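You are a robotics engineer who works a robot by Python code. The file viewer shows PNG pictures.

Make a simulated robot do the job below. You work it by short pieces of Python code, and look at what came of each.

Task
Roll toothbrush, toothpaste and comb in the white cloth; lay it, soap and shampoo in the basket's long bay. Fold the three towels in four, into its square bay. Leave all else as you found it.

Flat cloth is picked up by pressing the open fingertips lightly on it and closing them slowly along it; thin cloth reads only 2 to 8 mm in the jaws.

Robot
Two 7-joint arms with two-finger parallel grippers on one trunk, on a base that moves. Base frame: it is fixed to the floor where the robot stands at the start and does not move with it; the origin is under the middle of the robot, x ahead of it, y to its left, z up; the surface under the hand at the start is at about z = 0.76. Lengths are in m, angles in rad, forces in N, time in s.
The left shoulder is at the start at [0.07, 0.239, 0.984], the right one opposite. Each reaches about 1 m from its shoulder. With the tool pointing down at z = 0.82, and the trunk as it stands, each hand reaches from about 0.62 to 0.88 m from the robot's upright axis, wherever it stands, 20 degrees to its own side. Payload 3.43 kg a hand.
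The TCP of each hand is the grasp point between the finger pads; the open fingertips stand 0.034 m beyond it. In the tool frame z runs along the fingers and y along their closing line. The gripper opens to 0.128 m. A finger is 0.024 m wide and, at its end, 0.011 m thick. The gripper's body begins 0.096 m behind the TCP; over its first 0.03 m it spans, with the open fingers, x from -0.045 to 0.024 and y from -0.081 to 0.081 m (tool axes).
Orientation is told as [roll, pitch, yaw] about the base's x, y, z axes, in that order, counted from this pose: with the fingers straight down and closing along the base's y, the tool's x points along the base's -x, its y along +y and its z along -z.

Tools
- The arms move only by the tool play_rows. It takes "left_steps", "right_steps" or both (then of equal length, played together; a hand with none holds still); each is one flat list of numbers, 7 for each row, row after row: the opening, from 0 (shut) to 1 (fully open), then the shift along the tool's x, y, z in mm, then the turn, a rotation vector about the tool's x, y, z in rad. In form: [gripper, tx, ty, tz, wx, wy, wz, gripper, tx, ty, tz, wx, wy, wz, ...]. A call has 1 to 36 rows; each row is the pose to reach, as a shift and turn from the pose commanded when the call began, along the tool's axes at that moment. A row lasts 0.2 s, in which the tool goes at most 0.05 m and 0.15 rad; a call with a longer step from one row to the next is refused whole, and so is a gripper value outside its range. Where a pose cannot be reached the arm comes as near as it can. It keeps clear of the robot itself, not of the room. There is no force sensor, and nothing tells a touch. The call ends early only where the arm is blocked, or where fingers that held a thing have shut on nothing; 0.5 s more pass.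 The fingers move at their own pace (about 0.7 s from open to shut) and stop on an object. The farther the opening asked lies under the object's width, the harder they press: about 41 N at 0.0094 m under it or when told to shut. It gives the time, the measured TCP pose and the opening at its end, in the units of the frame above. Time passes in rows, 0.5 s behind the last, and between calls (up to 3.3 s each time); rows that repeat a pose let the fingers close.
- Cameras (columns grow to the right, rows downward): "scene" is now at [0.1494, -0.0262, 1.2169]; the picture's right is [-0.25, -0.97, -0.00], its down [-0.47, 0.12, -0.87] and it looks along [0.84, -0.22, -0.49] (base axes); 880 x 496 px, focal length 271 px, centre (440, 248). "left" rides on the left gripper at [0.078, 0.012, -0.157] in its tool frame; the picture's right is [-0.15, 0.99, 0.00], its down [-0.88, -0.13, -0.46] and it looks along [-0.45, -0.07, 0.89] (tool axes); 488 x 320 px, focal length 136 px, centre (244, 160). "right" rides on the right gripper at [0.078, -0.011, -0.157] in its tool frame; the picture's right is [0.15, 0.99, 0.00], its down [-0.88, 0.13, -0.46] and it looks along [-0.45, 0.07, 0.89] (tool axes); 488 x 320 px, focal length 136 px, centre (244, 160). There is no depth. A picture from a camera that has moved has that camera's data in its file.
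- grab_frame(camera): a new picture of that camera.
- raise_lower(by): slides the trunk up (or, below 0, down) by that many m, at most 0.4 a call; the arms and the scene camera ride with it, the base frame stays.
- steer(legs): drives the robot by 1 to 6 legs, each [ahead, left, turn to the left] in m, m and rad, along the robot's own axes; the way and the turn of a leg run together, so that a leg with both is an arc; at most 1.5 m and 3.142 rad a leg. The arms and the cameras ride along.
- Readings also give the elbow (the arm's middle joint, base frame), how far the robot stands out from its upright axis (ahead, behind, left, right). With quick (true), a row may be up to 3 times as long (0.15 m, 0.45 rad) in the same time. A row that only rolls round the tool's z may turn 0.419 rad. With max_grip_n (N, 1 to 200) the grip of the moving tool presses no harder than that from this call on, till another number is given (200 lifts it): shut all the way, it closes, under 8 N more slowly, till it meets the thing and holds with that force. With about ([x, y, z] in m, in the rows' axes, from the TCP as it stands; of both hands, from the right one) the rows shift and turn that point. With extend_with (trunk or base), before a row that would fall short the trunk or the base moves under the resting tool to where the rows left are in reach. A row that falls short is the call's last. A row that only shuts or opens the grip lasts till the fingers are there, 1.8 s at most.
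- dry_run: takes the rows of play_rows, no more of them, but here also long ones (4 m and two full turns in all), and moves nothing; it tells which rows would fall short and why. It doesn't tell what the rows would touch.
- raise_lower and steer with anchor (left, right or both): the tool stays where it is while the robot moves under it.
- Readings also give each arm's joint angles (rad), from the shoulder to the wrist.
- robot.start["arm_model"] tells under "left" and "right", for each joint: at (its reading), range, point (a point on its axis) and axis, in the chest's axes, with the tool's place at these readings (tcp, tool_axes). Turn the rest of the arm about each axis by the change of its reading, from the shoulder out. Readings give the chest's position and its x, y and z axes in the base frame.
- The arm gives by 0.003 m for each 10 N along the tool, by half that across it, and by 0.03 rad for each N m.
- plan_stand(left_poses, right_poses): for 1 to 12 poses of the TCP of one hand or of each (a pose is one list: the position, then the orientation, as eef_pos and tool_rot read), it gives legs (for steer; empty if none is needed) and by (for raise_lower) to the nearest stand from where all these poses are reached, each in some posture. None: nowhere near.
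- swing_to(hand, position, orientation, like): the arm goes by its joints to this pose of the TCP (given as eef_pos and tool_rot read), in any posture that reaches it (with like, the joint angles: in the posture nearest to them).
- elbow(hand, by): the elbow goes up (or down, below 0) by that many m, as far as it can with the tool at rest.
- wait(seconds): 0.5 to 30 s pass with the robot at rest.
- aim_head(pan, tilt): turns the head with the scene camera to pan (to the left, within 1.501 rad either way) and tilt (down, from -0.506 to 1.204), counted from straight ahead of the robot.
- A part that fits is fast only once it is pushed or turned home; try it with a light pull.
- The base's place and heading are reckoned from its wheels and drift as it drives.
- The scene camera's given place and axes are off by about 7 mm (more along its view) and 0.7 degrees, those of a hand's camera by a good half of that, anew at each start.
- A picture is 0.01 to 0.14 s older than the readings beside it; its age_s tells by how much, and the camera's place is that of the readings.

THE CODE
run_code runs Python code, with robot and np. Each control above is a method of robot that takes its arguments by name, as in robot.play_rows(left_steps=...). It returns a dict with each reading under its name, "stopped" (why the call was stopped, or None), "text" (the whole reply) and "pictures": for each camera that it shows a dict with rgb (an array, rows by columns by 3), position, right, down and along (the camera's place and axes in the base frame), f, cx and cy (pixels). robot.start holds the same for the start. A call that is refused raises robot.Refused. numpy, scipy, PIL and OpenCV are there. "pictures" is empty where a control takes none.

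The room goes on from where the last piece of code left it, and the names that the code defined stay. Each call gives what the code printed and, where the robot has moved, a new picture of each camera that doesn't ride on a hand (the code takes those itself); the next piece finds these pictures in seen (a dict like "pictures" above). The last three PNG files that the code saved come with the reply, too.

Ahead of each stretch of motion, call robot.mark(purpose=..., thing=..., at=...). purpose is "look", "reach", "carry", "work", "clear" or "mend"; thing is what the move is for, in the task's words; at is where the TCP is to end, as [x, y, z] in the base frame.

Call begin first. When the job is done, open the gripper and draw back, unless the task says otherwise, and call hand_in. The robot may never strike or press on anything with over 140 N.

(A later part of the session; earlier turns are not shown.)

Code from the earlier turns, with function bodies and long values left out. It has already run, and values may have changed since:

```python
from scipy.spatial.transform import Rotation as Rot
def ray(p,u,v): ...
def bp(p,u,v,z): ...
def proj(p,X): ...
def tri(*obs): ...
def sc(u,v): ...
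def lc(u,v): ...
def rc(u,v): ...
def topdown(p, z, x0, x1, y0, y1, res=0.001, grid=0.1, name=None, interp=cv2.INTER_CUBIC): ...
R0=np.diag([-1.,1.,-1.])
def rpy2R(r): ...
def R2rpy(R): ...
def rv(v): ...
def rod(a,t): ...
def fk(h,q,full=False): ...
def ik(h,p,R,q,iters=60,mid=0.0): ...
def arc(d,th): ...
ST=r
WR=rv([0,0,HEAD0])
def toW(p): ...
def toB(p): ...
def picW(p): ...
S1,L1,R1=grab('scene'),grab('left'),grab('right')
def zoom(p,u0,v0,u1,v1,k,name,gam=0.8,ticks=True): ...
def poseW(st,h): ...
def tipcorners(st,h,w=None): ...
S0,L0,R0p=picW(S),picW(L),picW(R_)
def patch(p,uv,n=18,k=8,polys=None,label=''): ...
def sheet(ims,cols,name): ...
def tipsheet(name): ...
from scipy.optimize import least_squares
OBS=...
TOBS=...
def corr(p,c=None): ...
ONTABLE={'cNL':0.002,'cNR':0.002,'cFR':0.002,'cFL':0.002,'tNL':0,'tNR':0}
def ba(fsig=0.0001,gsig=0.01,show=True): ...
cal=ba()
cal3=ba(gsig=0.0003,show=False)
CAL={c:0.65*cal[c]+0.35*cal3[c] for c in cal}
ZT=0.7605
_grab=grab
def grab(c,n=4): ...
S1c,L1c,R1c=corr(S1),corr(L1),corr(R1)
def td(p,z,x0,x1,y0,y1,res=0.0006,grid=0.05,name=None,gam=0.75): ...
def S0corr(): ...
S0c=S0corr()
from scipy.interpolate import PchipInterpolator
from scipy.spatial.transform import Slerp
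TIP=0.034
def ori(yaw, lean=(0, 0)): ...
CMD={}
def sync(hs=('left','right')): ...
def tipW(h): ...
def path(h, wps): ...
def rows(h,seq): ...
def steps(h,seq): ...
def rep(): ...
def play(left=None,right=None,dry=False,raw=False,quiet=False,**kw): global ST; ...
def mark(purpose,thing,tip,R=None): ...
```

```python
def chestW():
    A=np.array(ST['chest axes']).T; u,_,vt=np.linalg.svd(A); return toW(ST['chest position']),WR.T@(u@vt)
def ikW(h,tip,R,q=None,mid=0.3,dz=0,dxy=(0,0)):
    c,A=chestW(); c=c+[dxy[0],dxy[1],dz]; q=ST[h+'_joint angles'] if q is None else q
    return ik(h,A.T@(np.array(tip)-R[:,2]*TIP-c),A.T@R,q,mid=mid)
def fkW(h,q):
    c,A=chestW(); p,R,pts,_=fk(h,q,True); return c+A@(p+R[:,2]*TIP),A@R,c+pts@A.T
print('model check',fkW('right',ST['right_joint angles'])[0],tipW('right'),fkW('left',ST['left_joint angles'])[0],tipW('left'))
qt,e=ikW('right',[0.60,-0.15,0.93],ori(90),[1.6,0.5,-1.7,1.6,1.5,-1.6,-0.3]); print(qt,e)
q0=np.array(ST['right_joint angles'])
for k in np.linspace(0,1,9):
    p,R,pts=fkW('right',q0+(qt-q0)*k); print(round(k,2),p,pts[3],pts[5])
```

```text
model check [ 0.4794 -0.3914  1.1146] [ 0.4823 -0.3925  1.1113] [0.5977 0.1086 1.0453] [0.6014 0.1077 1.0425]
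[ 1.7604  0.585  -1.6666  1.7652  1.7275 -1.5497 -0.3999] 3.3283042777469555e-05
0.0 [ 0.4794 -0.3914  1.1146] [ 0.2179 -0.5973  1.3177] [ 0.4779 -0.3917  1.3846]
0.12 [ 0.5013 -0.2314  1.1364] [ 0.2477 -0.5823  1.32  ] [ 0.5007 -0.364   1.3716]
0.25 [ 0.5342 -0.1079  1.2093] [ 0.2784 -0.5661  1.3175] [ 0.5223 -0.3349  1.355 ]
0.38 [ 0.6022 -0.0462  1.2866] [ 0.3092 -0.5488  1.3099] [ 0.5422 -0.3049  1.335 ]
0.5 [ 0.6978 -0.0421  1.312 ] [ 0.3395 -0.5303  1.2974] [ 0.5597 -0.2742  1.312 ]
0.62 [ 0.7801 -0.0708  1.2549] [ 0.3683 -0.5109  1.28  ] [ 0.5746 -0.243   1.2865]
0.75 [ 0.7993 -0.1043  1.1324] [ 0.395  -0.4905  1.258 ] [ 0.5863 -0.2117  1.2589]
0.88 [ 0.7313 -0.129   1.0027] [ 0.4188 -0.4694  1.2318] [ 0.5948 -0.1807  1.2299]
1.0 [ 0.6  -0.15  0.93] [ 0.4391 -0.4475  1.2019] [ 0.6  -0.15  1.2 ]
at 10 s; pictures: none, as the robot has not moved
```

```python
def bpa(p,u,v,axis,val):
    o,d=ray(p,u,v); return o+d*(val-o[axis])/d[axis]
print('table back right',bp(S1c,513,143,ZT))
b=bpa(S0c,611,106,0,1.07); print('bracket foot',b)
f=bpa(S0c,540,83,1,b[1]); print('bracket tip',f)
print('shelf corner low',bpa(S0c,526.5,80.5,2,f[2]))
print('tray far corner',bpa(S0c,544,69,2,f[2]+0.025),'tray near',bpa(S0c,736,37,0,0.83))
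for tgt in ([0.50,-0.2,0.97],[0.45,-0.2,1.0]):
    qt,e=ikW('right',tgt,ori(60),[1.6,0.5,-1.7,1.6,1.5,-1.6,-0.3]); print(qt,e)
    for k in np.linspace(0,1,9):
        p,R,pts=fkW('right',q0+(qt-q0)*k); print(round(k,2),p,end=' ')
    print()
```

```text
table back right [ 1.0653 -0.2796  0.7605]
bracket foot [1.07   0.3447 1.1733]
bracket tip [0.782  0.3447 1.2369]
shelf corner low [0.6574 0.195  1.2369]
tray far corner [0.6895 0.1723 1.2619] tray near [ 0.83   -0.151   1.2894]
[ 1.8678  0.783  -1.6437  2.1011  1.8213 -1.5833  0.2648] 3.432995993818923e-05
0.0 [ 0.4794 -0.3914  1.1146] 0.12 [ 0.485  -0.229   1.1359] 0.25 [ 0.4981 -0.1076  1.2125] 0.38 [ 0.5479 -0.0498  1.294 ] 0.5 [ 0.6287 -0.0477  1.3221] 0.62 [ 0.6986 -0.0761  1.2674] 0.75 [ 0.7069 -0.1127  1.1503] 0.88 [ 0.6315 -0.1514  1.0305] 1.0 [ 0.5  -0.2   0.97] 
[ 1.9451  0.814  -1.61    2.2264  1.9164 -1.5992  0.3651] 4.091182481055099e-05
0.0 [ 0.4794 -0.3914  1.1146] 0.12 [ 0.4775 -0.225   1.1394] 0.25 [ 0.4802 -0.1016  1.2208] 0.38 [ 0.5198 -0.0425  1.307 ] 0.5 [ 0.5925 -0.0371  1.3385] 0.62 [ 0.656  -0.0602  1.2861] 0.75 [ 0.6591 -0.094   1.1716] 0.88 [ 0.5803 -0.1375  1.0557] 1.0 [ 0.45 -0.2   1.  ]
at 10 s; pictures: none, as the robot has not moved
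```

```python
mark('reach','comb',[0.485,0.316,ZT+0.045])
play(left=[(7,[0.51,0.28,0.92],ori(0),0.09),(6,[0.485,0.316,ZT+0.045],ori(0.5),0.056)],
     right=[(13,None,None,0.05)])
def swing(h,tip,R,like):
    global ST
    ST=robot.swing_to(hand=h,position=list(map(float,toB(np.array(tip)-R[:,2]*TIP))),orientation=list(map(float,R2rpy(WR@R))),like=list(map(float,like)))
    CMD[h]=(np.array(tip,float),R,CMD[h][2]); rep()
mark('reach','toothpaste',[0.45,-0.2,1.0])
swing('right',[0.45,-0.2,1.0],ori(60),qt)
Lp=grab('left'); Rp=grab('right'); Sp=grab('scene')
zoom(Lp,0,0,488,320,2,'a.png'); zoom(Rp,0,0,488,320,2,'b.png')
td(Lp,ZT+0.003,0.36,0.62,0.18,0.38,res=0.0003,grid=0.02,name='c.png');
```

```text
left tip [0.4839 0.317  0.807 ] err mm [-1.1  1.   1.5] rot err [ 0.    -0.002  0.   ] w 0.056 q [ 1.55  1.07 -1.72  2.17  1.46 -1.43  1.12] elb [0.3  0.6  1.13]
right tip [ 0.481  -0.3909  1.1122] err mm [-1.3  1.5  0.9] rot err [-0.004  0.     0.   ] w 0.0499 q [ 2.53  1.06 -2.13  1.91 -1.07  1.72 -2.38] elb [ 0.22 -0.6   1.32]
t 13.8 chest [0.0031 0.0014 1.1381] stopped None []
left tip [0.484  0.3174 0.807 ] err mm [-1.   1.4  1.5] rot err [ 0.    -0.002  0.   ] w 0.056 q [ 1.55  1.07 -1.72  2.17  1.46 -1.43  1.12] elb [0.3  0.6  1.13]
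right tip [ 0.4498 -0.1992  1.    ] err mm [-0.2  0.8  0. ] rot err [0.005 0.002 0.004] w 0.0499 q [ 1.91  0.82 -1.57  2.24  1.91 -1.62  0.38] elb [ 0.37 -0.53  1.24]
t 20.0 chest [0.0036 0.002  1.1383] stopped None []
at 20 s; pictures: scene, a.png, b.png, c.png
```

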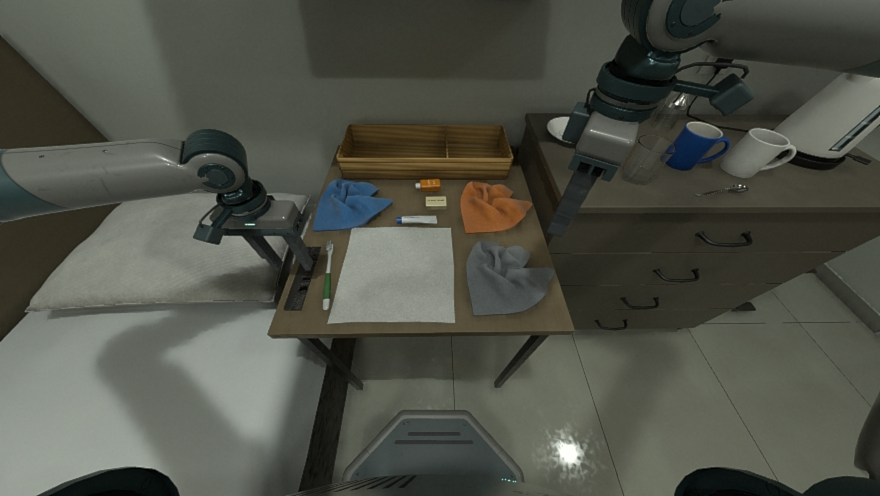

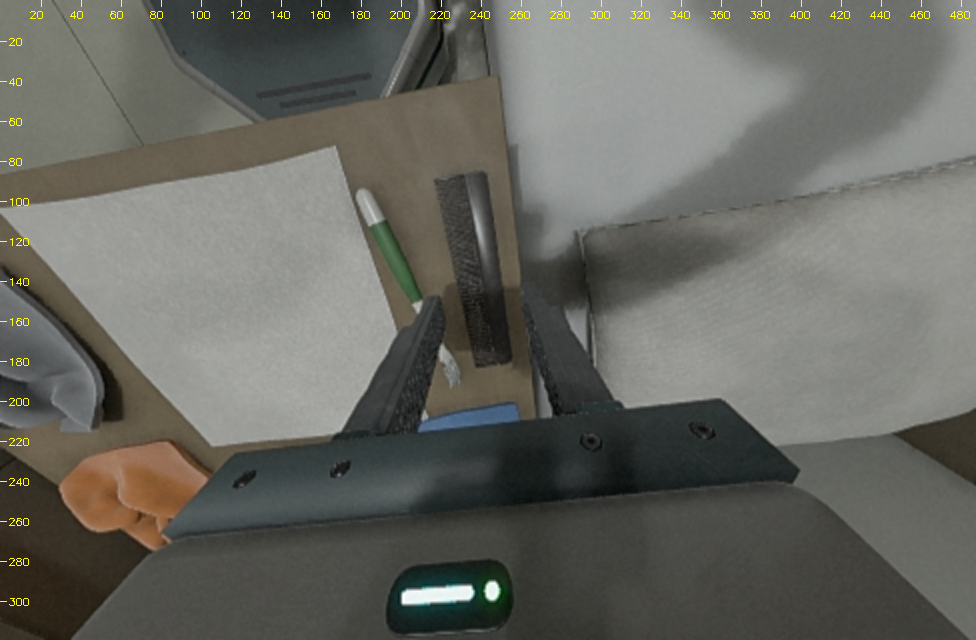

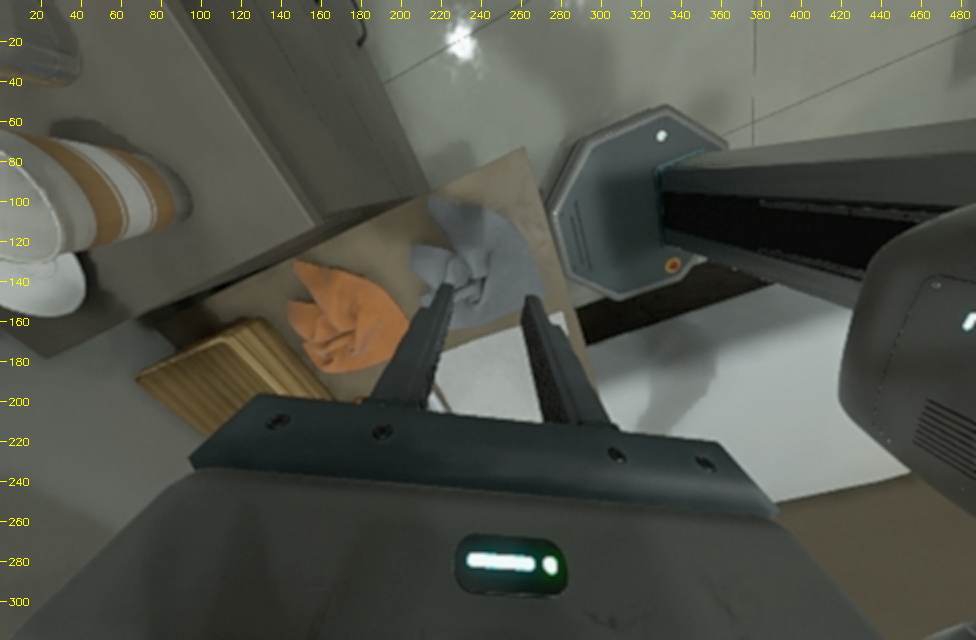

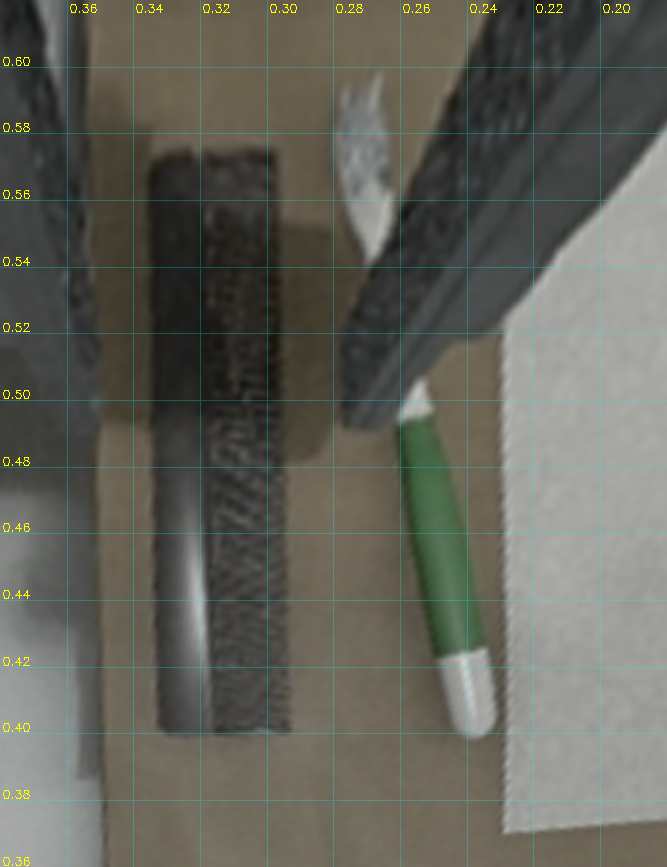

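```python
mark('reach','comb',[0.488,0.314,ZT])
play(left=[(3,[0.488,0.314,0.769],ori(1.2),0.052),(3,[0.488,0.314,0.7565],None,None)])
Lp=grab('left'); zoom(Lp,170,70,320,220,6,'a.png');
```

```text
left tip [0.4865 0.3148 0.7595] err mm [-1.5  0.8  3. ] rot err [ 0.     0.    -0.004] w 0.0531 q [ 1.46  1.04 -1.75  2.13  1.37 -1.37  1.13] elb [0.31 0.6  1.1 ]
right tip [ 0.4494 -0.1998  1.0002] err mm [-0.6  0.2  0.2] rot err [0.005 0.002 0.004] w 0.0499 q [ 1.91  0.82 -1.57  2.24  1.91 -1.62  0.38] elb [ 0.37 -0.53  1.24]
t 21.5 chest [0.0032 0.0018 1.1384] stopped None []
at 22 s; pictures: scene, a.png
```

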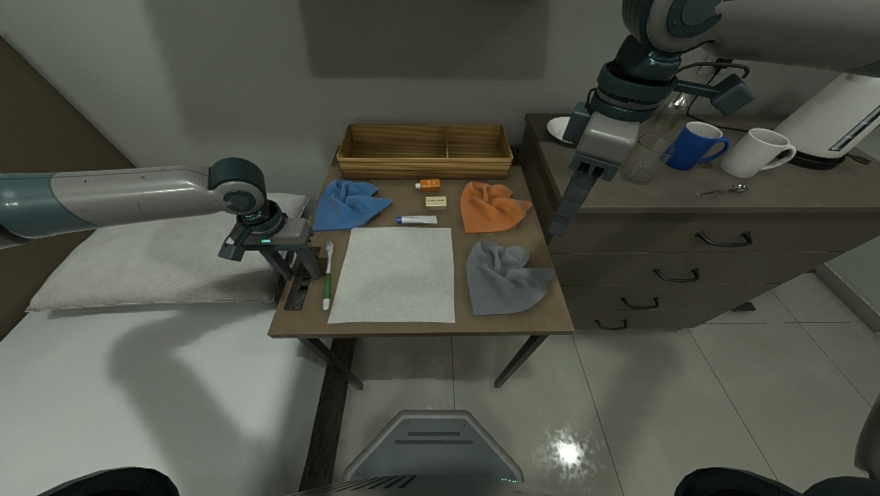

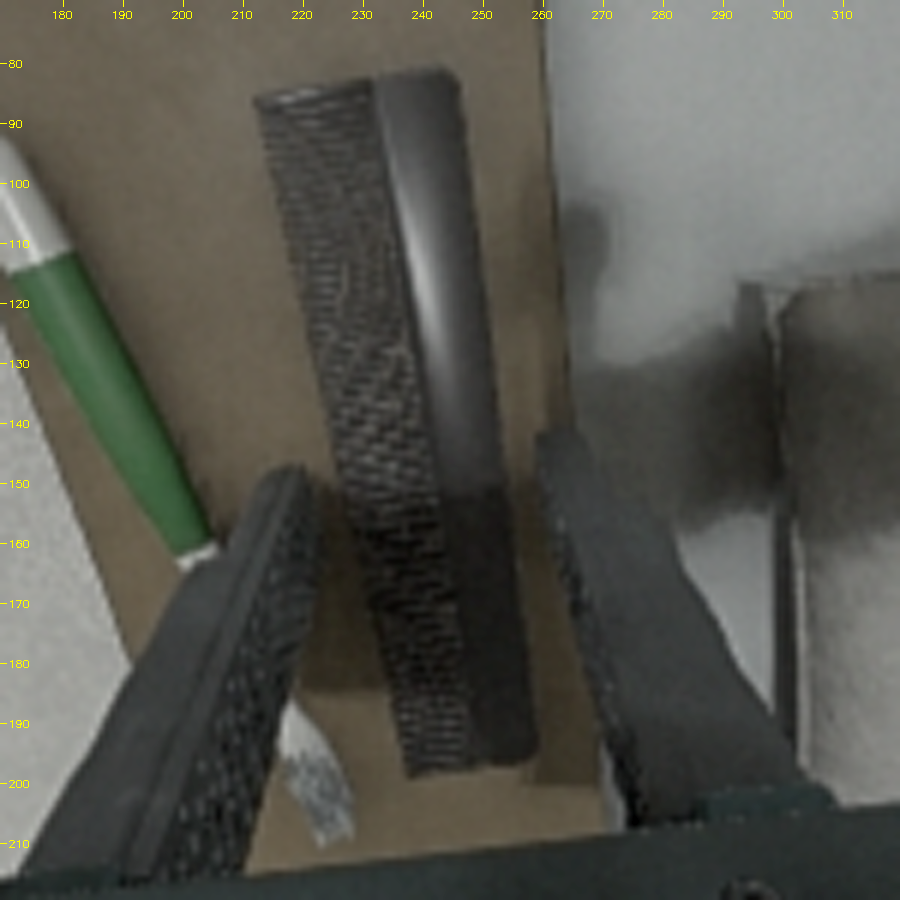

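```python
ZT=0.7595
CMD['left']=(CMD['left'][0]+[-0.0012,0.001,0.0012],)+CMD['left'][1:]
def grip(left=None,right=None,n=1,**kw):
    play(left=None if left is None else [(CMD['left'][0],CMD['left'][1],left)]*n,right=None if right is None else [(CMD['right'][0],CMD['right'][1],right)]*n,raw=True,**kw)
play(left=[(1,[0.487,0.315,ZT+0.0003],None,0.044),(4,None,None,0.022)],max_grip_n=15)
w=ST['left_gripper_width']
if 0.03<w<0.042:
    mark('carry','comb',[0.531,0.095,ZT+0.004])
    play(left=[(3,[0.489,0.31,ZT+0.04],ori(-3),None),(8,[0.527,0.125,ZT+0.055],ori(-76),None),(4,[0.531,0.096,ZT+0.02],ori(-90),None)],
         right=[(15,[0.62,-0.17,0.87],ori(90),None)])
Lp=grab('left'); zoom(Lp,100,30,400,260,4,'a.png'); Sp=grab('scene'); zoom(Sp,260,110,580,345,4,'b.png');
```

```text
left tip [0.4867 0.3153 0.76  ] err mm [-0.3  0.3  0.2] rot err [ 0.    -0.002 -0.004] w 0.0394 q [ 1.46  1.05 -1.75  2.14  1.37 -1.37  1.13] elb [0.31 0.6  1.1 ]
right tip [ 0.4497 -0.1997  1.0001] err mm [-0.3  0.3  0.1] rot err [0.005 0.002 0.004] w 0.0499 q [ 1.91  0.82 -1.57  2.24  1.91 -1.62  0.38] elb [ 0.37 -0.53  1.24]
t 23.5 chest [0.0036 0.002  1.1383] stopped None []
rows 15 max step {'left': array([0.032, 0.208]), 'right': array([0.022, 0.052])} every row is in reach
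Traceback (most recent call last):
  File "code18", line 10, in <module>
    play(left=[(3,[0.489,0.31,ZT+0.04],ori(-3),None),(8,[0.527,0.125,ZT+0.055],ori(-76),None),(4,[0.531,0.096,ZT+0.02],ori(-90),None)],
    ~~~~^^^^^^^^^^^^^^^^^^^^^^^^^^^^^^^^^^^^^^^^^^^^^^^^^^^^^^^^^^^^^^^^^^^^^^^^^^^^^^^^^^^^^^^^^^^^^^^^^^^^^^^^^^^^^^^^^^^^^^^^^^^^^^^
  File "code13", line 54, in play
    if not dry: raise RuntimeError('not played')
                ^^^^^^^^^^^^^^^^^^^^^^^^^^^^^^^^
RuntimeError: not played
at 24 s; pictures: scene
```

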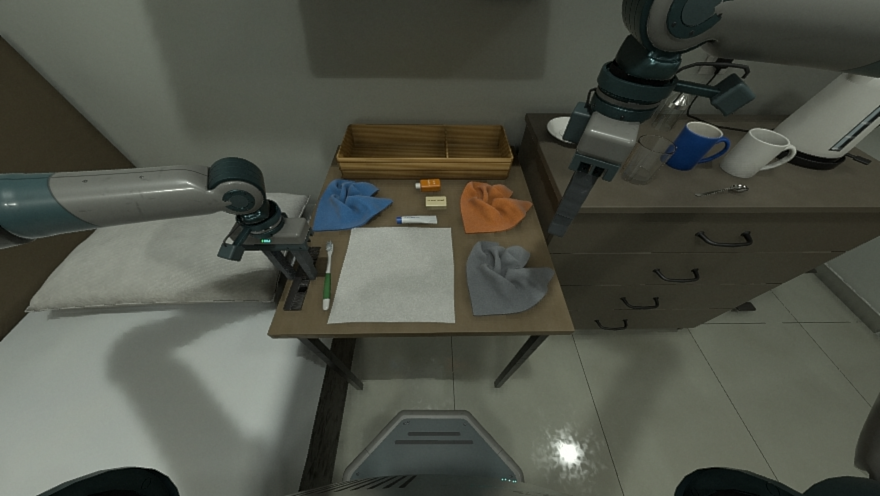

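```python
def path(h,wps,k=1.0):
    p,R,g=CMD[h]; ts=[0];Ps=[p];Rs=[R];Gs=[g]
    for n,pp,RR,gg in wps:
        ts.append(ts[-1]+n*k); Ps.append(Ps[-1] if pp is None else np.array(pp,float)); Rs.append(Rs[-1] if RR is None else RR); Gs.append(Gs[-1] if gg is None else gg)
    t=np.minimum(np.arange(1,int(np.ceil(ts[-1]-1e-6))+1),ts[-1])
    def ip(Y):
        Y=np.array(Y,float); return PchipInterpolator([-1]+ts+[ts[-1]+1],np.concatenate([Y[:1],Y,Y[-1:]]),axis=0)(t)
    Pp=ip(Ps)
    ang=np.r_[0,np.cumsum([np.linalg.norm(Rot.from_matrix(a.T@b).as_rotvec())+1e-7 for a,b in zip(Rs[:-1],Rs[1:])])]
    aa=0.5*ip(ang)+0.5*np.interp(t,ts,ang)
    Rr=Slerp(ang,Rot.from_matrix(np.array(Rs)))(np.clip(aa,0,ang[-1])).as_matrix()
    return list(zip(Pp,Rr,np.interp(t,ts,Gs)))
def play(left=None,right=None,dry=False,raw=False,quiet=False,**kw):
    global ST
    lim=(0.148,0.445) if kw.get('quick') else (0.0495,0.148)
    for k in np.arange(1,3,0.04):
        seqs={h:(list(w) if raw else path(h,w,k)) for h,w in(('left',left),('right',right)) if w is not None}
        mx={h:steps(h,s) for h,s in seqs.items()}
        if raw or all(a<=lim[0] and b<=lim[1] for a,b in mx.values()): break
    n=max(len(s) for s in seqs.values())
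    for h in seqs: seqs[h]=seqs[h]+[seqs[h][-1]]*(n-len(seqs[h]))
    args={h+'_steps':rows(h,s[:36]) for h,s in seqs.items()}
    d=robot.dry_run(**args)['text']
    ok=d.strip().startswith('every row is in reach') and all(a<=lim[0] and b<=lim[1] for a,b in mx.values())
    if dry or not ok:
        print('rows',n,'k',round(k,2),'max step',{h:np.round(v,3) for h,v in mx.items()},d)
        if not dry: raise RuntimeError('not played')
        return seqs
    for i in range(0,n,36):
        ST=robot.play_rows(**{h+'_steps':rows(h,s[i:i+36]) for h,s in seqs.items()},**kw)
        for h in seqs: CMD[h]=seqs[h][i:i+36][-1]
        if ST['stopped']: break
    if not quiet or ST['stopped']: rep()
    if ST['stopped']:
        raise RuntimeError('stopped: '+str(ST['stopped']))
mark('carry','comb',[0.531,0.095,ZT+0.004])
play(left=[(3,[0.489,0.31,ZT+0.04],ori(-6),None),(9,[0.527,0.125,ZT+0.055],ori(-73),None),(4,[0.531,0.096,ZT+0.02],ori(-90),None)],
     right=[(15,[0.62,-0.17,0.87],ori(90),None)])
Lp=grab('left'); zoom(Lp,100,30,400,260,4,'a.png'); Sp=grab('scene'); zoom(Sp,260,110,580,345,4,'b.png');
```

```text
left tip [0.5311 0.0956 0.7798] err mm [ 0.1 -0.4  0.3] rot err [-0.005 -0.003 -0.   ] w 0.0394 q [ 1.52  0.51 -1.74  1.96  1.44 -1.4  -0.11] elb [0.46 0.42 1.11]
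right tip [ 0.6199 -0.1702  0.8703] err mm [-0.1 -0.2  0.3] rot err [ 0.    -0.002  0.   ] w 0.0499 q [ 1.64  0.61 -1.66  1.74  1.61 -1.51 -0.45] elb [ 0.44 -0.46  1.16]
t 27.3 chest [0.0047 0.0014 1.1379] stopped None []
at 27 s; pictures: scene, a.png, b.png
```

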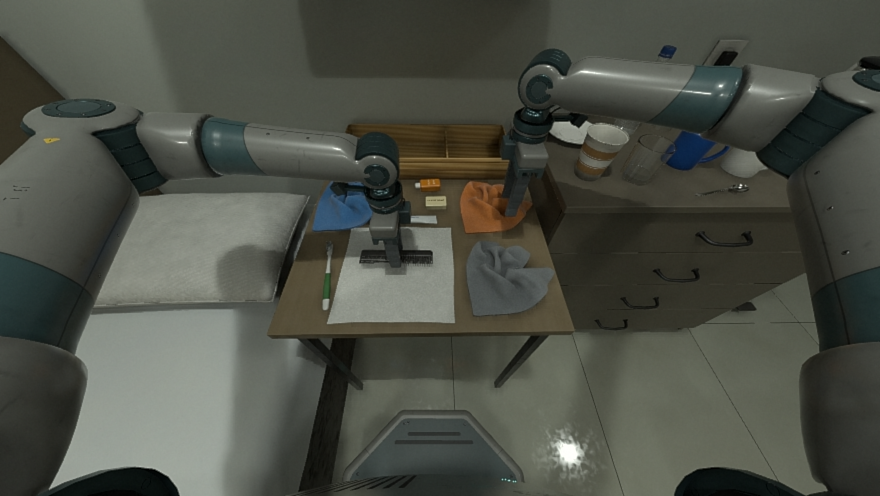

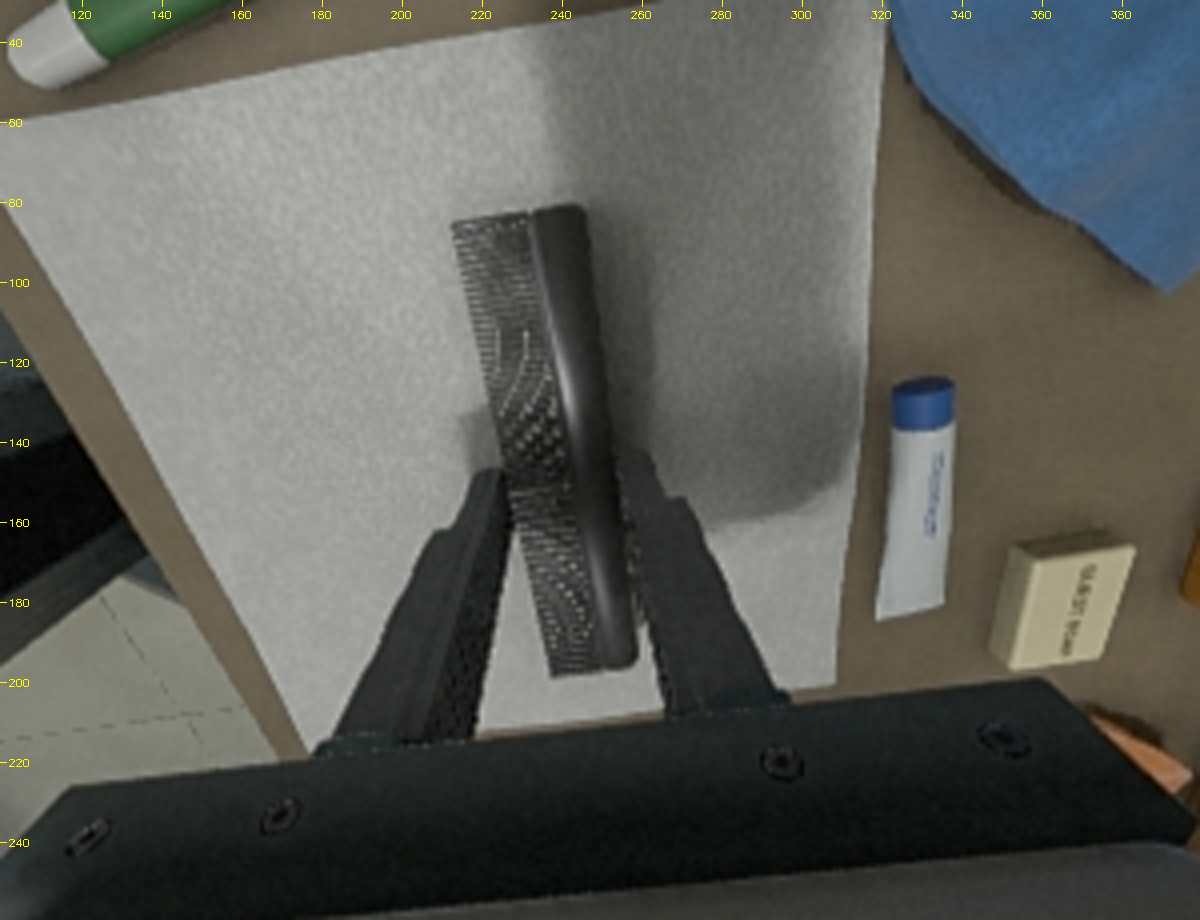

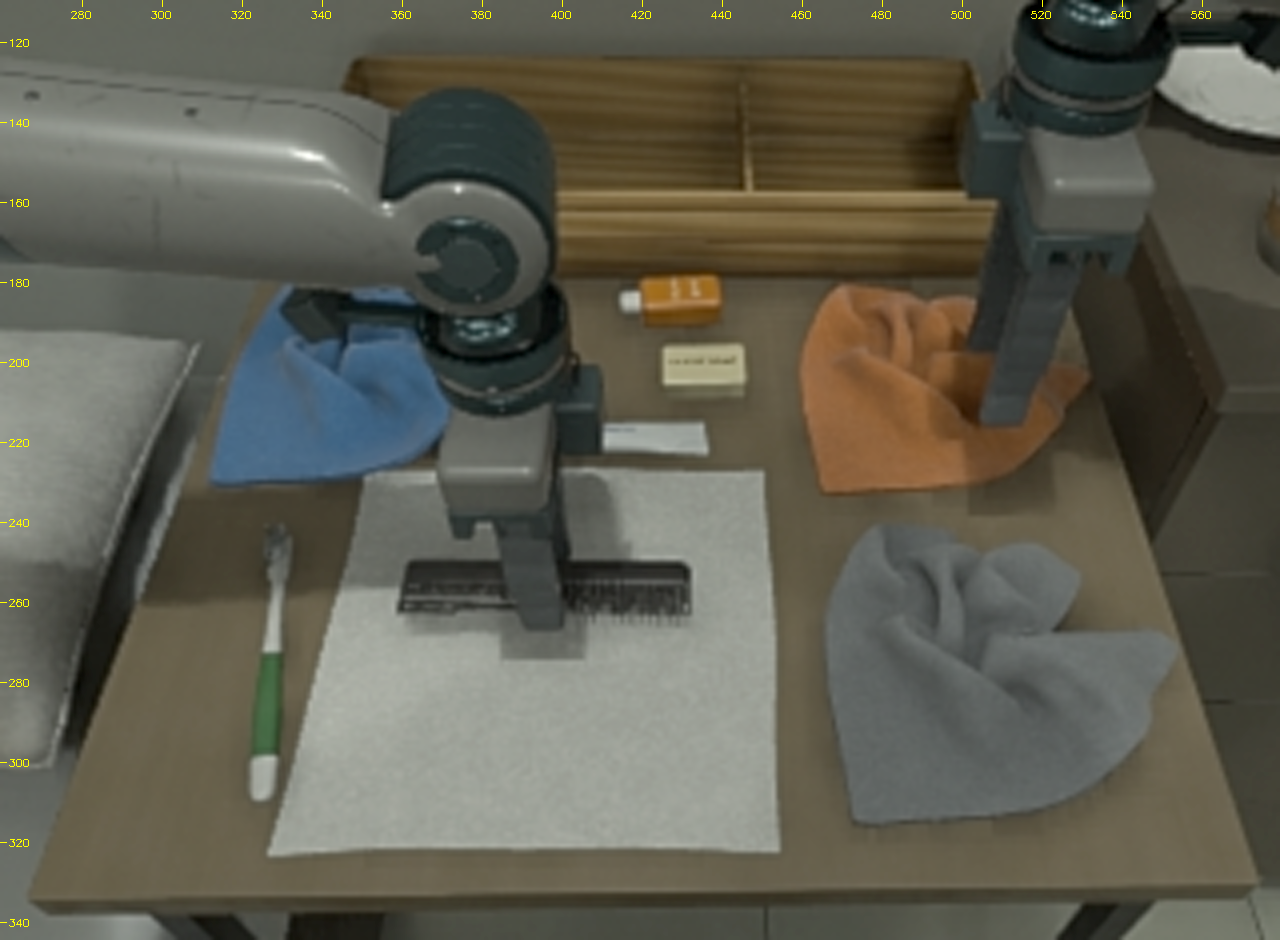

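```python
td(Lp,ZT+0.01,0.60,0.85,-0.05,0.2,res=0.0003,grid=0.02,name='c.png')
play(left=[(3,[0.531,0.096,ZT+0.0045],None,None)],quiet=True)
mark('clear','comb',[0.531,0.096,ZT+0.03])
grip(left=0.052,n=2,quiet=True)
mark('reach','toothbrush and toothpaste',[0.437,0.247,ZT+0.035])
play(left=[(3,[0.529,0.102,ZT+0.04],ori(-84),None),(9,[0.455,0.232,ZT+0.06],ori(-10),0.04),(4,[0.437,0.247,ZT+0.035],ori(10),0.034)],
     right=[(5,None,None,None),(7,[0.66,0.03,0.83],ori(93),None),(4,[0.668,0.072,ZT+0.035],ori(94),0.044)])
Lp=grab('left'); Rp=grab('right')
td(Lp,ZT+0.007,0.36,0.62,0.0,0.34,res=0.0003,grid=0.02,name='a.png'); td(Rp,ZT+0.01,0.48,0.78,-0.05,0.2,res=0.0003,grid=0.02,name='b.png');
```

```text
left tip [0.437  0.2463 0.7945] err mm [-0.  -0.7  0. ] rot err [-0.004 -0.001 -0.006] w 0.0333 q [ 1.5   0.94 -1.72  2.34  1.39 -1.45  1.58] elb [0.35 0.57 1.11]
right tip [0.6675 0.0719 0.7941] err mm [-0.5 -0.1 -0.4] rot err [-0.     0.005  0.   ] w 0.0441 q [ 1.51  0.04 -1.68  1.18  1.56 -1.44 -0.49] elb [ 0.5  -0.22  1.11]
t 34.1 chest [0.0045 0.0032 1.1394] stopped None []
at 34 s; pictures: scene, c.png, a.png, b.png
```

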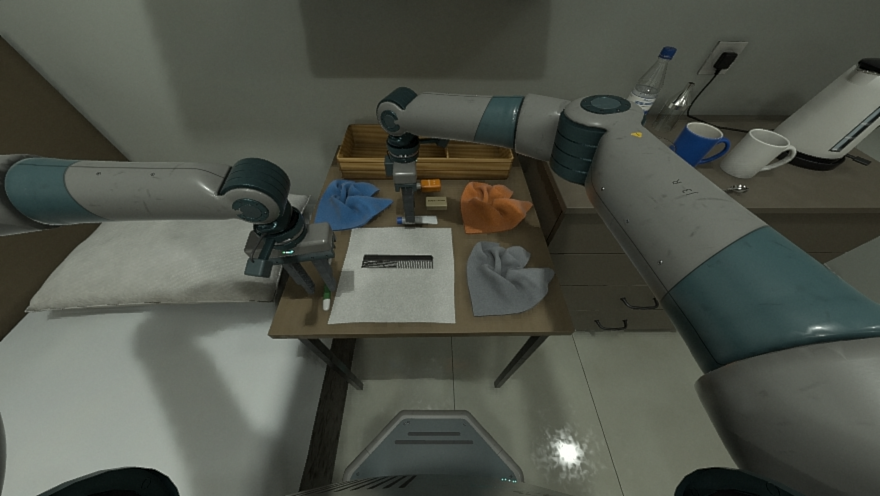

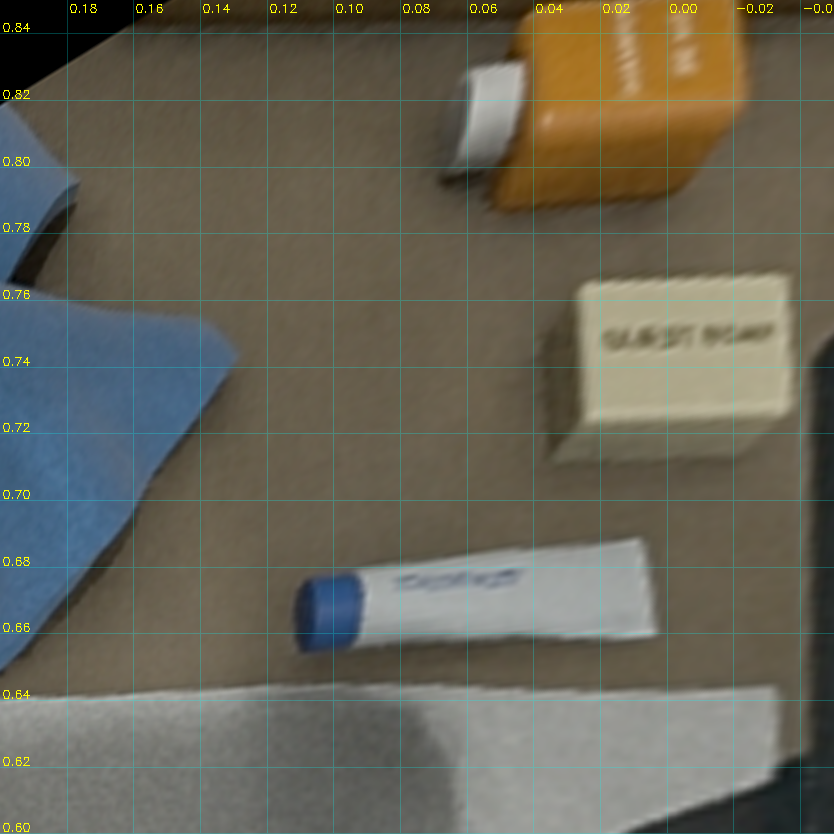

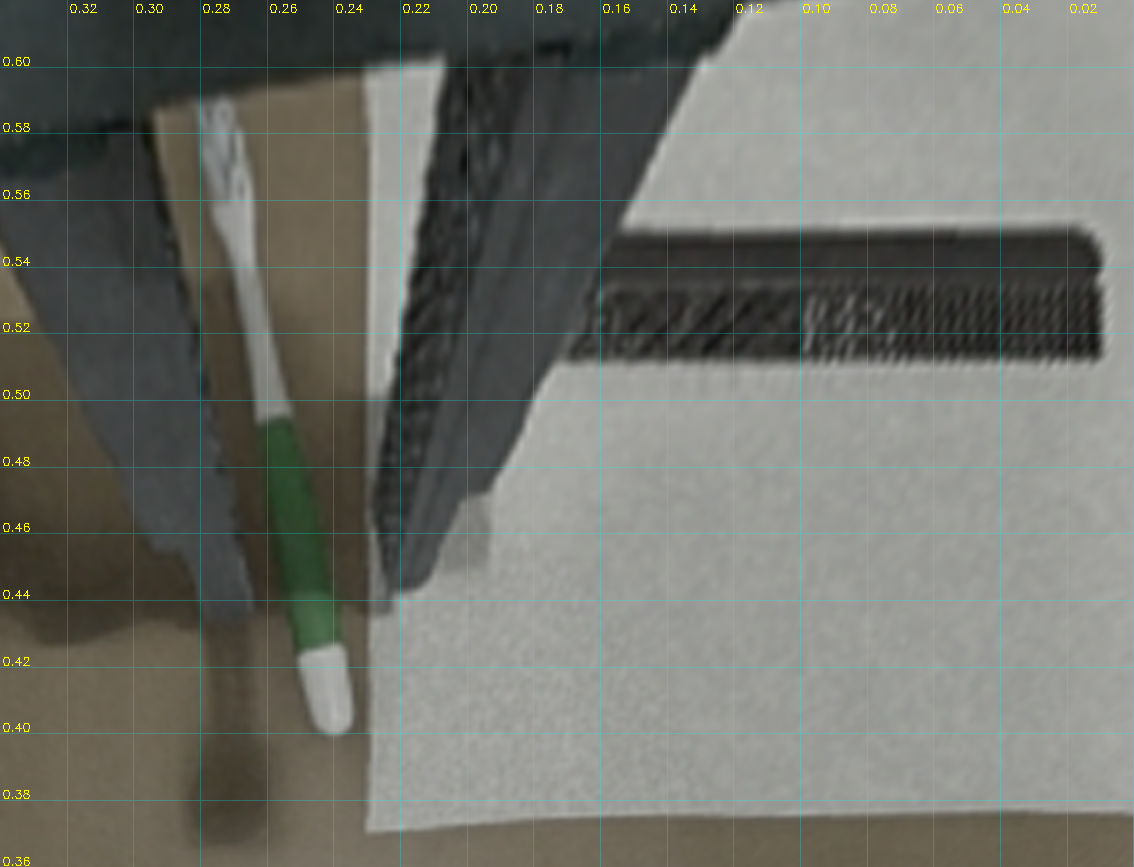

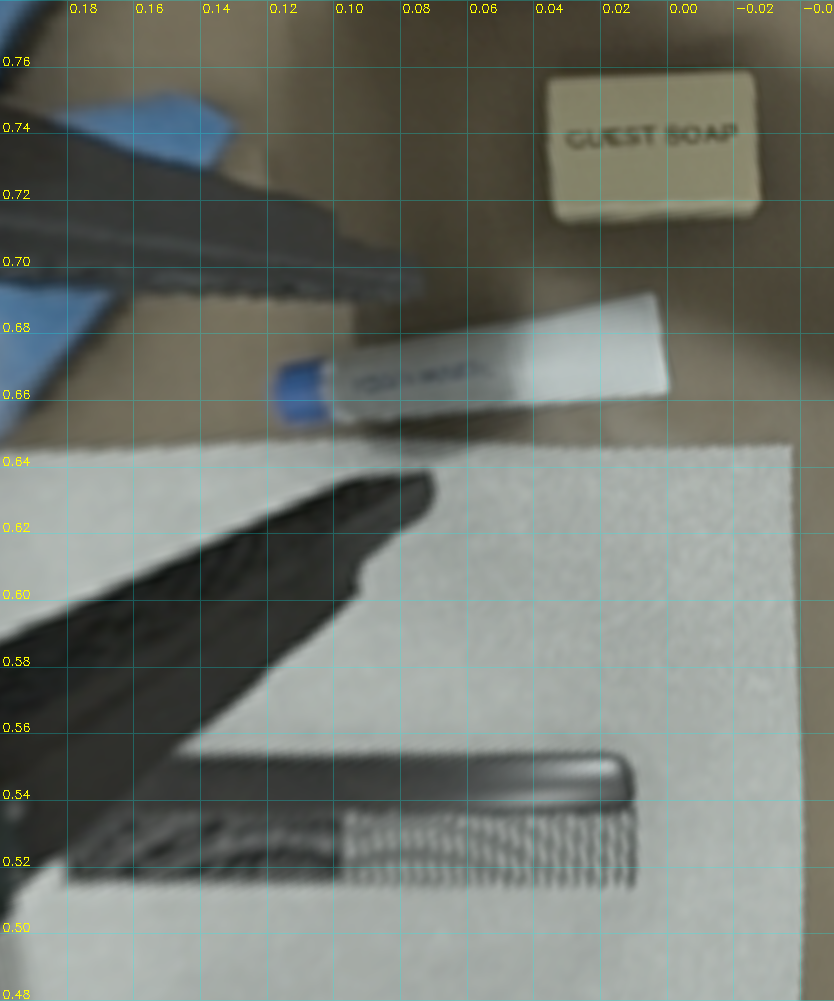

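```python
mark('reach','toothbrush and toothpaste',[0.44,0.248,ZT+0.0035])
play(left=[(4,[0.44,0.2487,ZT+0.0035],ori(10.5),0.028)],right=[(4,[0.6665,0.07,ZT+0.004],ori(96.5),0.038)],quiet=True)
grip(left=0.0,right=0.0,max_grip_n=7)
Lp=grab('left'); Rp=grab('right')
zoom(Lp,170,70,320,220,5,'a.png');zoom(Rp,170,70,320,220,5,'b.png');
```

```text
left tip [0.4397 0.2486 0.7631] err mm [-0.3 -0.1  0.1] rot err [-0.001  0.004 -0.005] w 0.0142 q [ 1.44  0.94 -1.74  2.3   1.32 -1.42  1.57] elb [0.35 0.57 1.1 ]
right tip [0.6666 0.0695 0.7636] err mm [ 0.1 -0.5  0.1] rot err [-0.003  0.005  0.002] w 0.0217 q [ 1.47  0.04 -1.7   1.17  1.53 -1.41 -0.54] elb [ 0.5  -0.22  1.09]
t 37.1 chest [0.0045 0.0033 1.1394] stopped None []
at 37 s; pictures: scene, a.png, b.png
```

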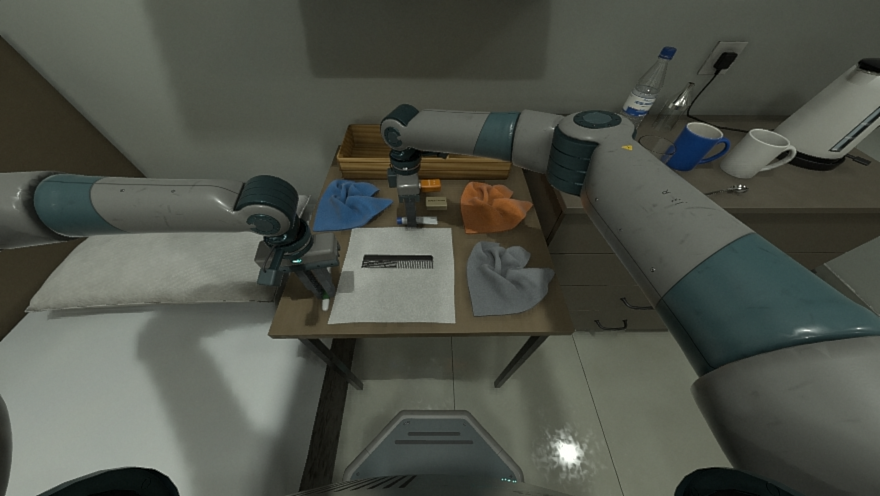

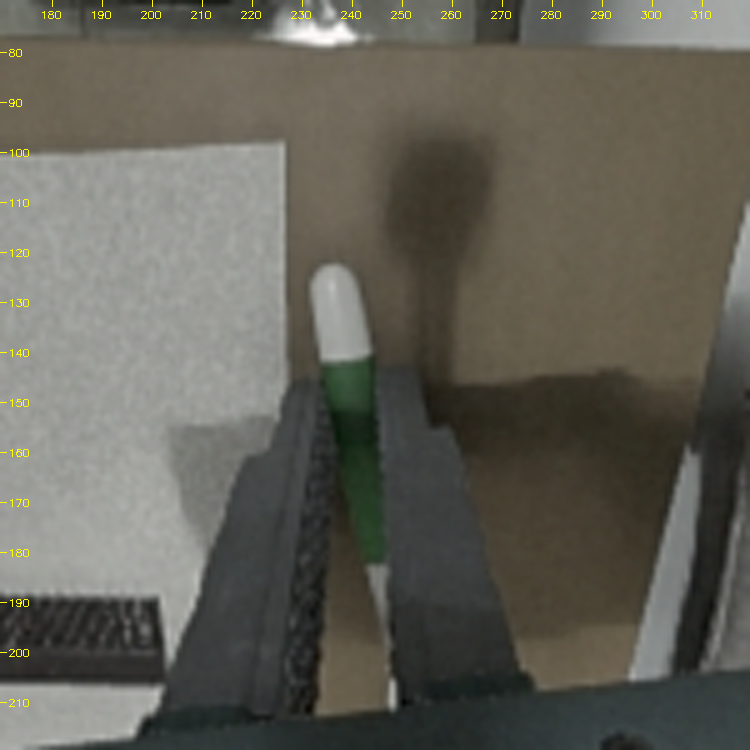

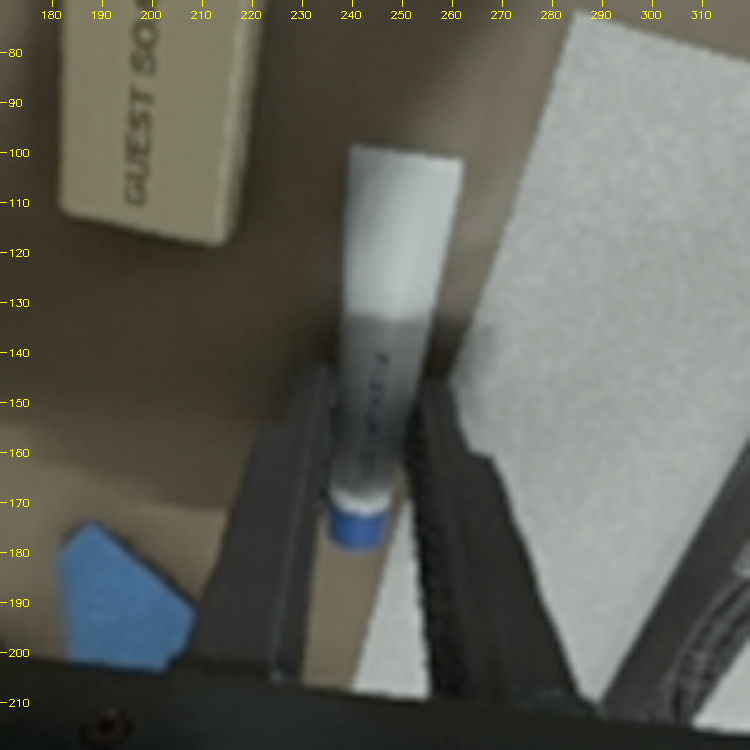

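```python
mark('carry','toothpaste',[0.524,0.089,ZT+0.0125])
play(right=[(3,[0.655,0.071,ZT+0.04],ori(95.5),None),(5,[0.532,0.087,ZT+0.045],ori(90.5),None),(4,[0.524,0.089,ZT+0.0125],ori(90),None)],
     left=[(4,[0.443,0.27,ZT+0.055],ori(4),None),(8,[0.49,0.335,ZT+0.07],ori(-55),None)])
Rp=grab('right'); Lp=grab('left')
zoom(Rp,170,70,320,220,5,'a.png');zoom(Lp,120,70,370,260,4,'b.png');
```

```text
left tip [0.4423 0.2684 0.8133] err mm [-47.7 -66.6 -16.2] rot err [-0.002  0.005  1.033] w 0.0142 q [ 1.54  1.   -1.71  2.32  1.44 -1.46  1.4 ] elb [0.33 0.58 1.13]
right tip [0.6426 0.0723 0.8013] err mm [118.6 -16.7  29.3] rot err [0.002 0.002 0.085] w 0.0 q [ 1.53  0.07 -1.69  1.3   1.56 -1.44 -0.42] elb [ 0.5  -0.23  1.12]
t 39.0 chest [0.0044 0.0034 1.1389] stopped stopped in row 5 (right hand): the held thing left the tool; the commanded pose is now the measured one []
Traceback (most recent call last):
  File "code22", line 3, in <module>
    play(right=[(3,[0.655,0.071,ZT+0.04],ori(95.5),None),(5,[0.532,0.087,ZT+0.045],ori(90.5),None),(4,[0.524,0.089,ZT+0.0125],ori(90),None)],
    ~~~~^^^^^^^^^^^^^^^^^^^^^^^^^^^^^^^^^^^^^^^^^^^^^^^^^^^^^^^^^^^^^^^^^^^^^^^^^^^^^^^^^^^^^^^^^^^^^^^^^^^^^^^^^^^^^^^^^^^^^^^^^^^^^^^^^^^^^
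  File "code19", line 36, in play
    raise RuntimeError('stopped: '+str(ST['stopped']))
RuntimeError: stopped: stopped in row 5 (right hand): the held thing left the tool; the commanded pose is now the measured one
at 39 s; pictures: scene
```

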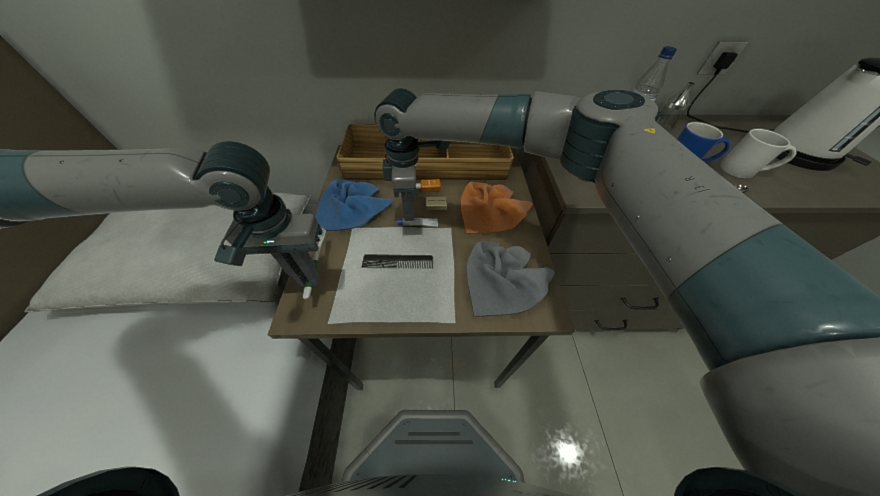

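```python
sync()
Rp=grab('right'); Lp=grab('left'); Sp=grab('scene')
zoom(Rp,150,70,330,220,5,'a.png');td(Rp,ZT+0.008,0.56,0.78,-0.05,0.2,res=0.0003,grid=0.02,name='b.png');zoom(Sp,270,170,470,320,6,'c.png');
```

```text
at 40 s; pictures: a.png, b.png, c.png
```

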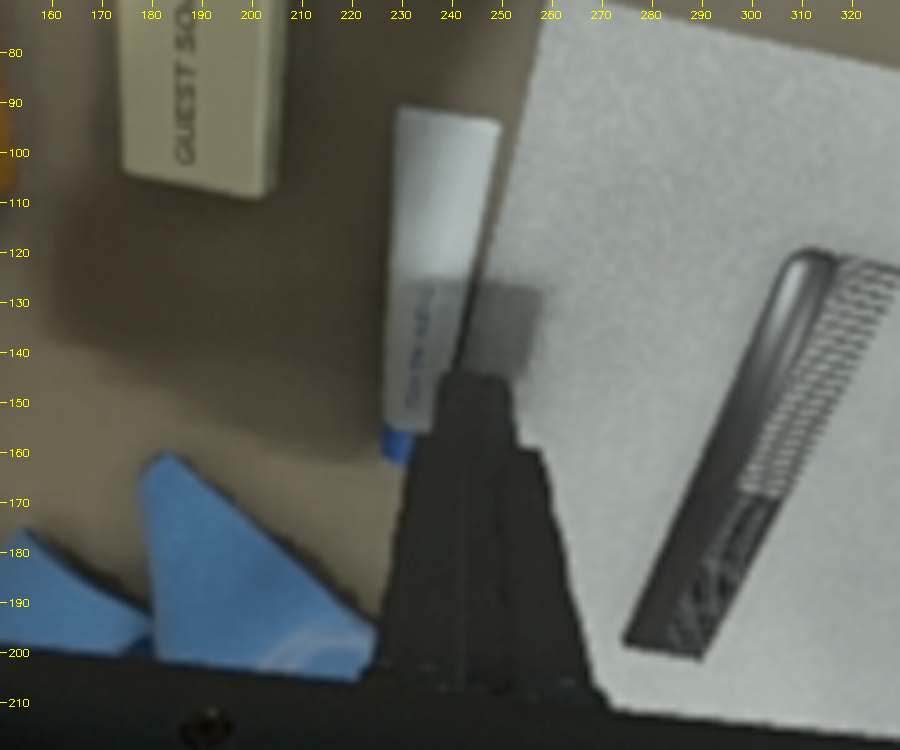

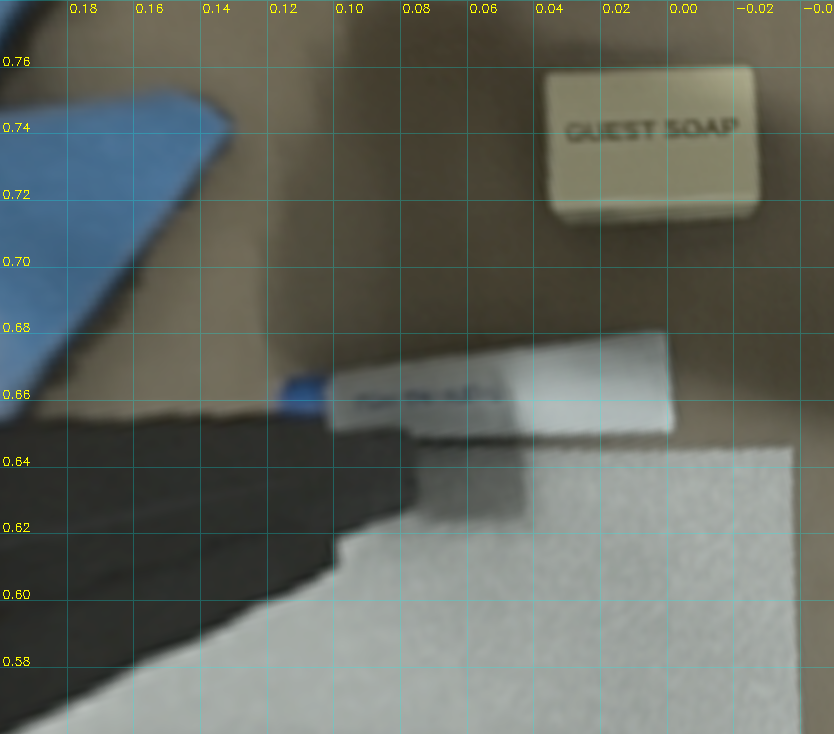

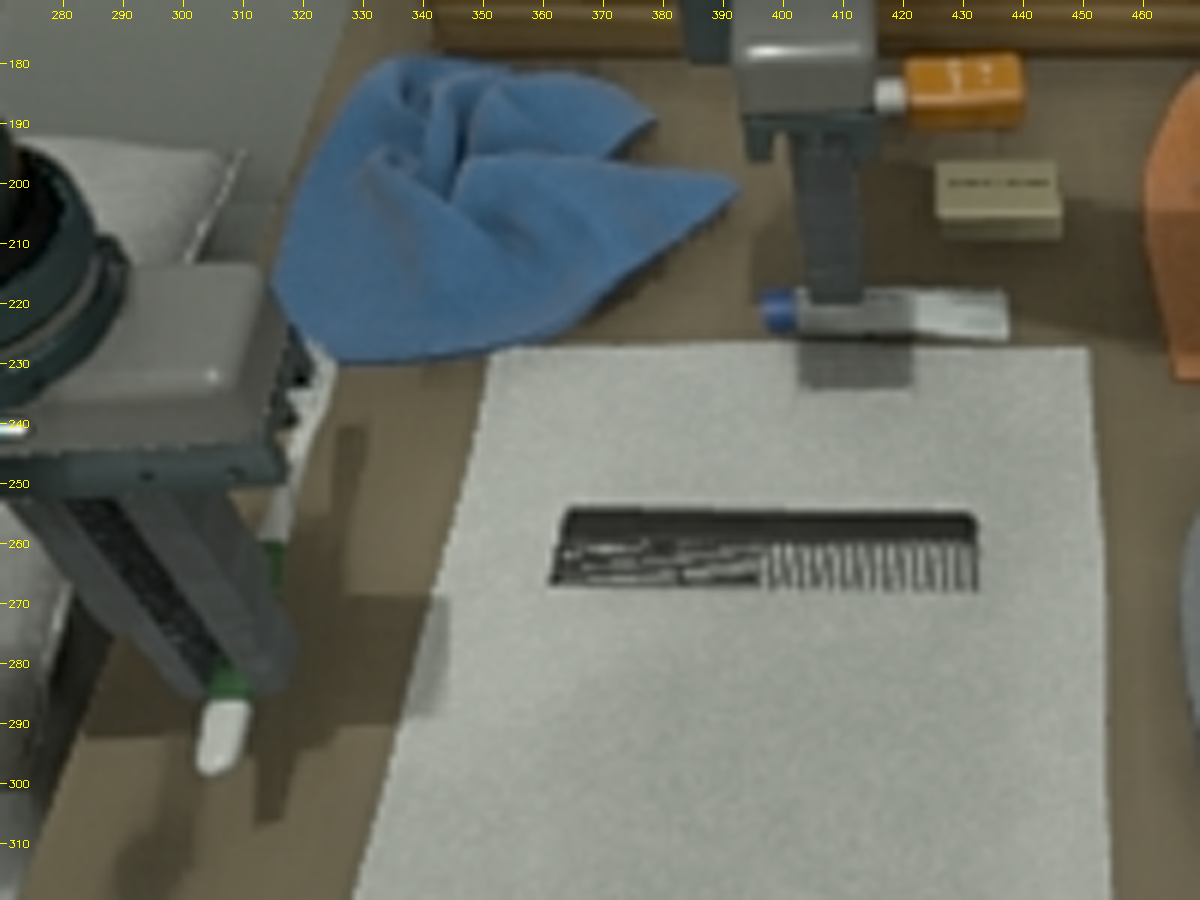

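```python
CMD['right']=CMD['right'][:2]+(0.0,); CMD['left']=CMD['left'][:2]+(0.0,)
mark('mend','toothpaste',[0.660,0.085,ZT+0.001])
play(right=[(4,[0.661,0.085,ZT+0.03],ori(93.5),0.032),(4,[0.661,0.085,ZT+0.001],None,None)])
Rp=grab('right'); zoom(Rp,190,90,310,200,7,'a.png');
```

```text
left tip [0.4424 0.2683 0.8133] err mm [ 0.1 -0.1  0. ] rot err [0. 0. 0.] w 0.0142 q [ 1.54  1.   -1.71  2.32  1.44 -1.46  1.4 ] elb [0.33 0.58 1.13]
right tip [0.6611 0.0848 0.7618] err mm [ 0.1 -0.2  1.3] rot err [-0.     0.002  0.   ] w 0.0322 q [ 1.46  0.01 -1.7   1.16  1.52 -1.41 -0.47] elb [ 0.5  -0.21  1.09]
t 42.0 chest [0.0044 0.0035 1.139 ] stopped None []
at 42 s; pictures: scene, a.png
```

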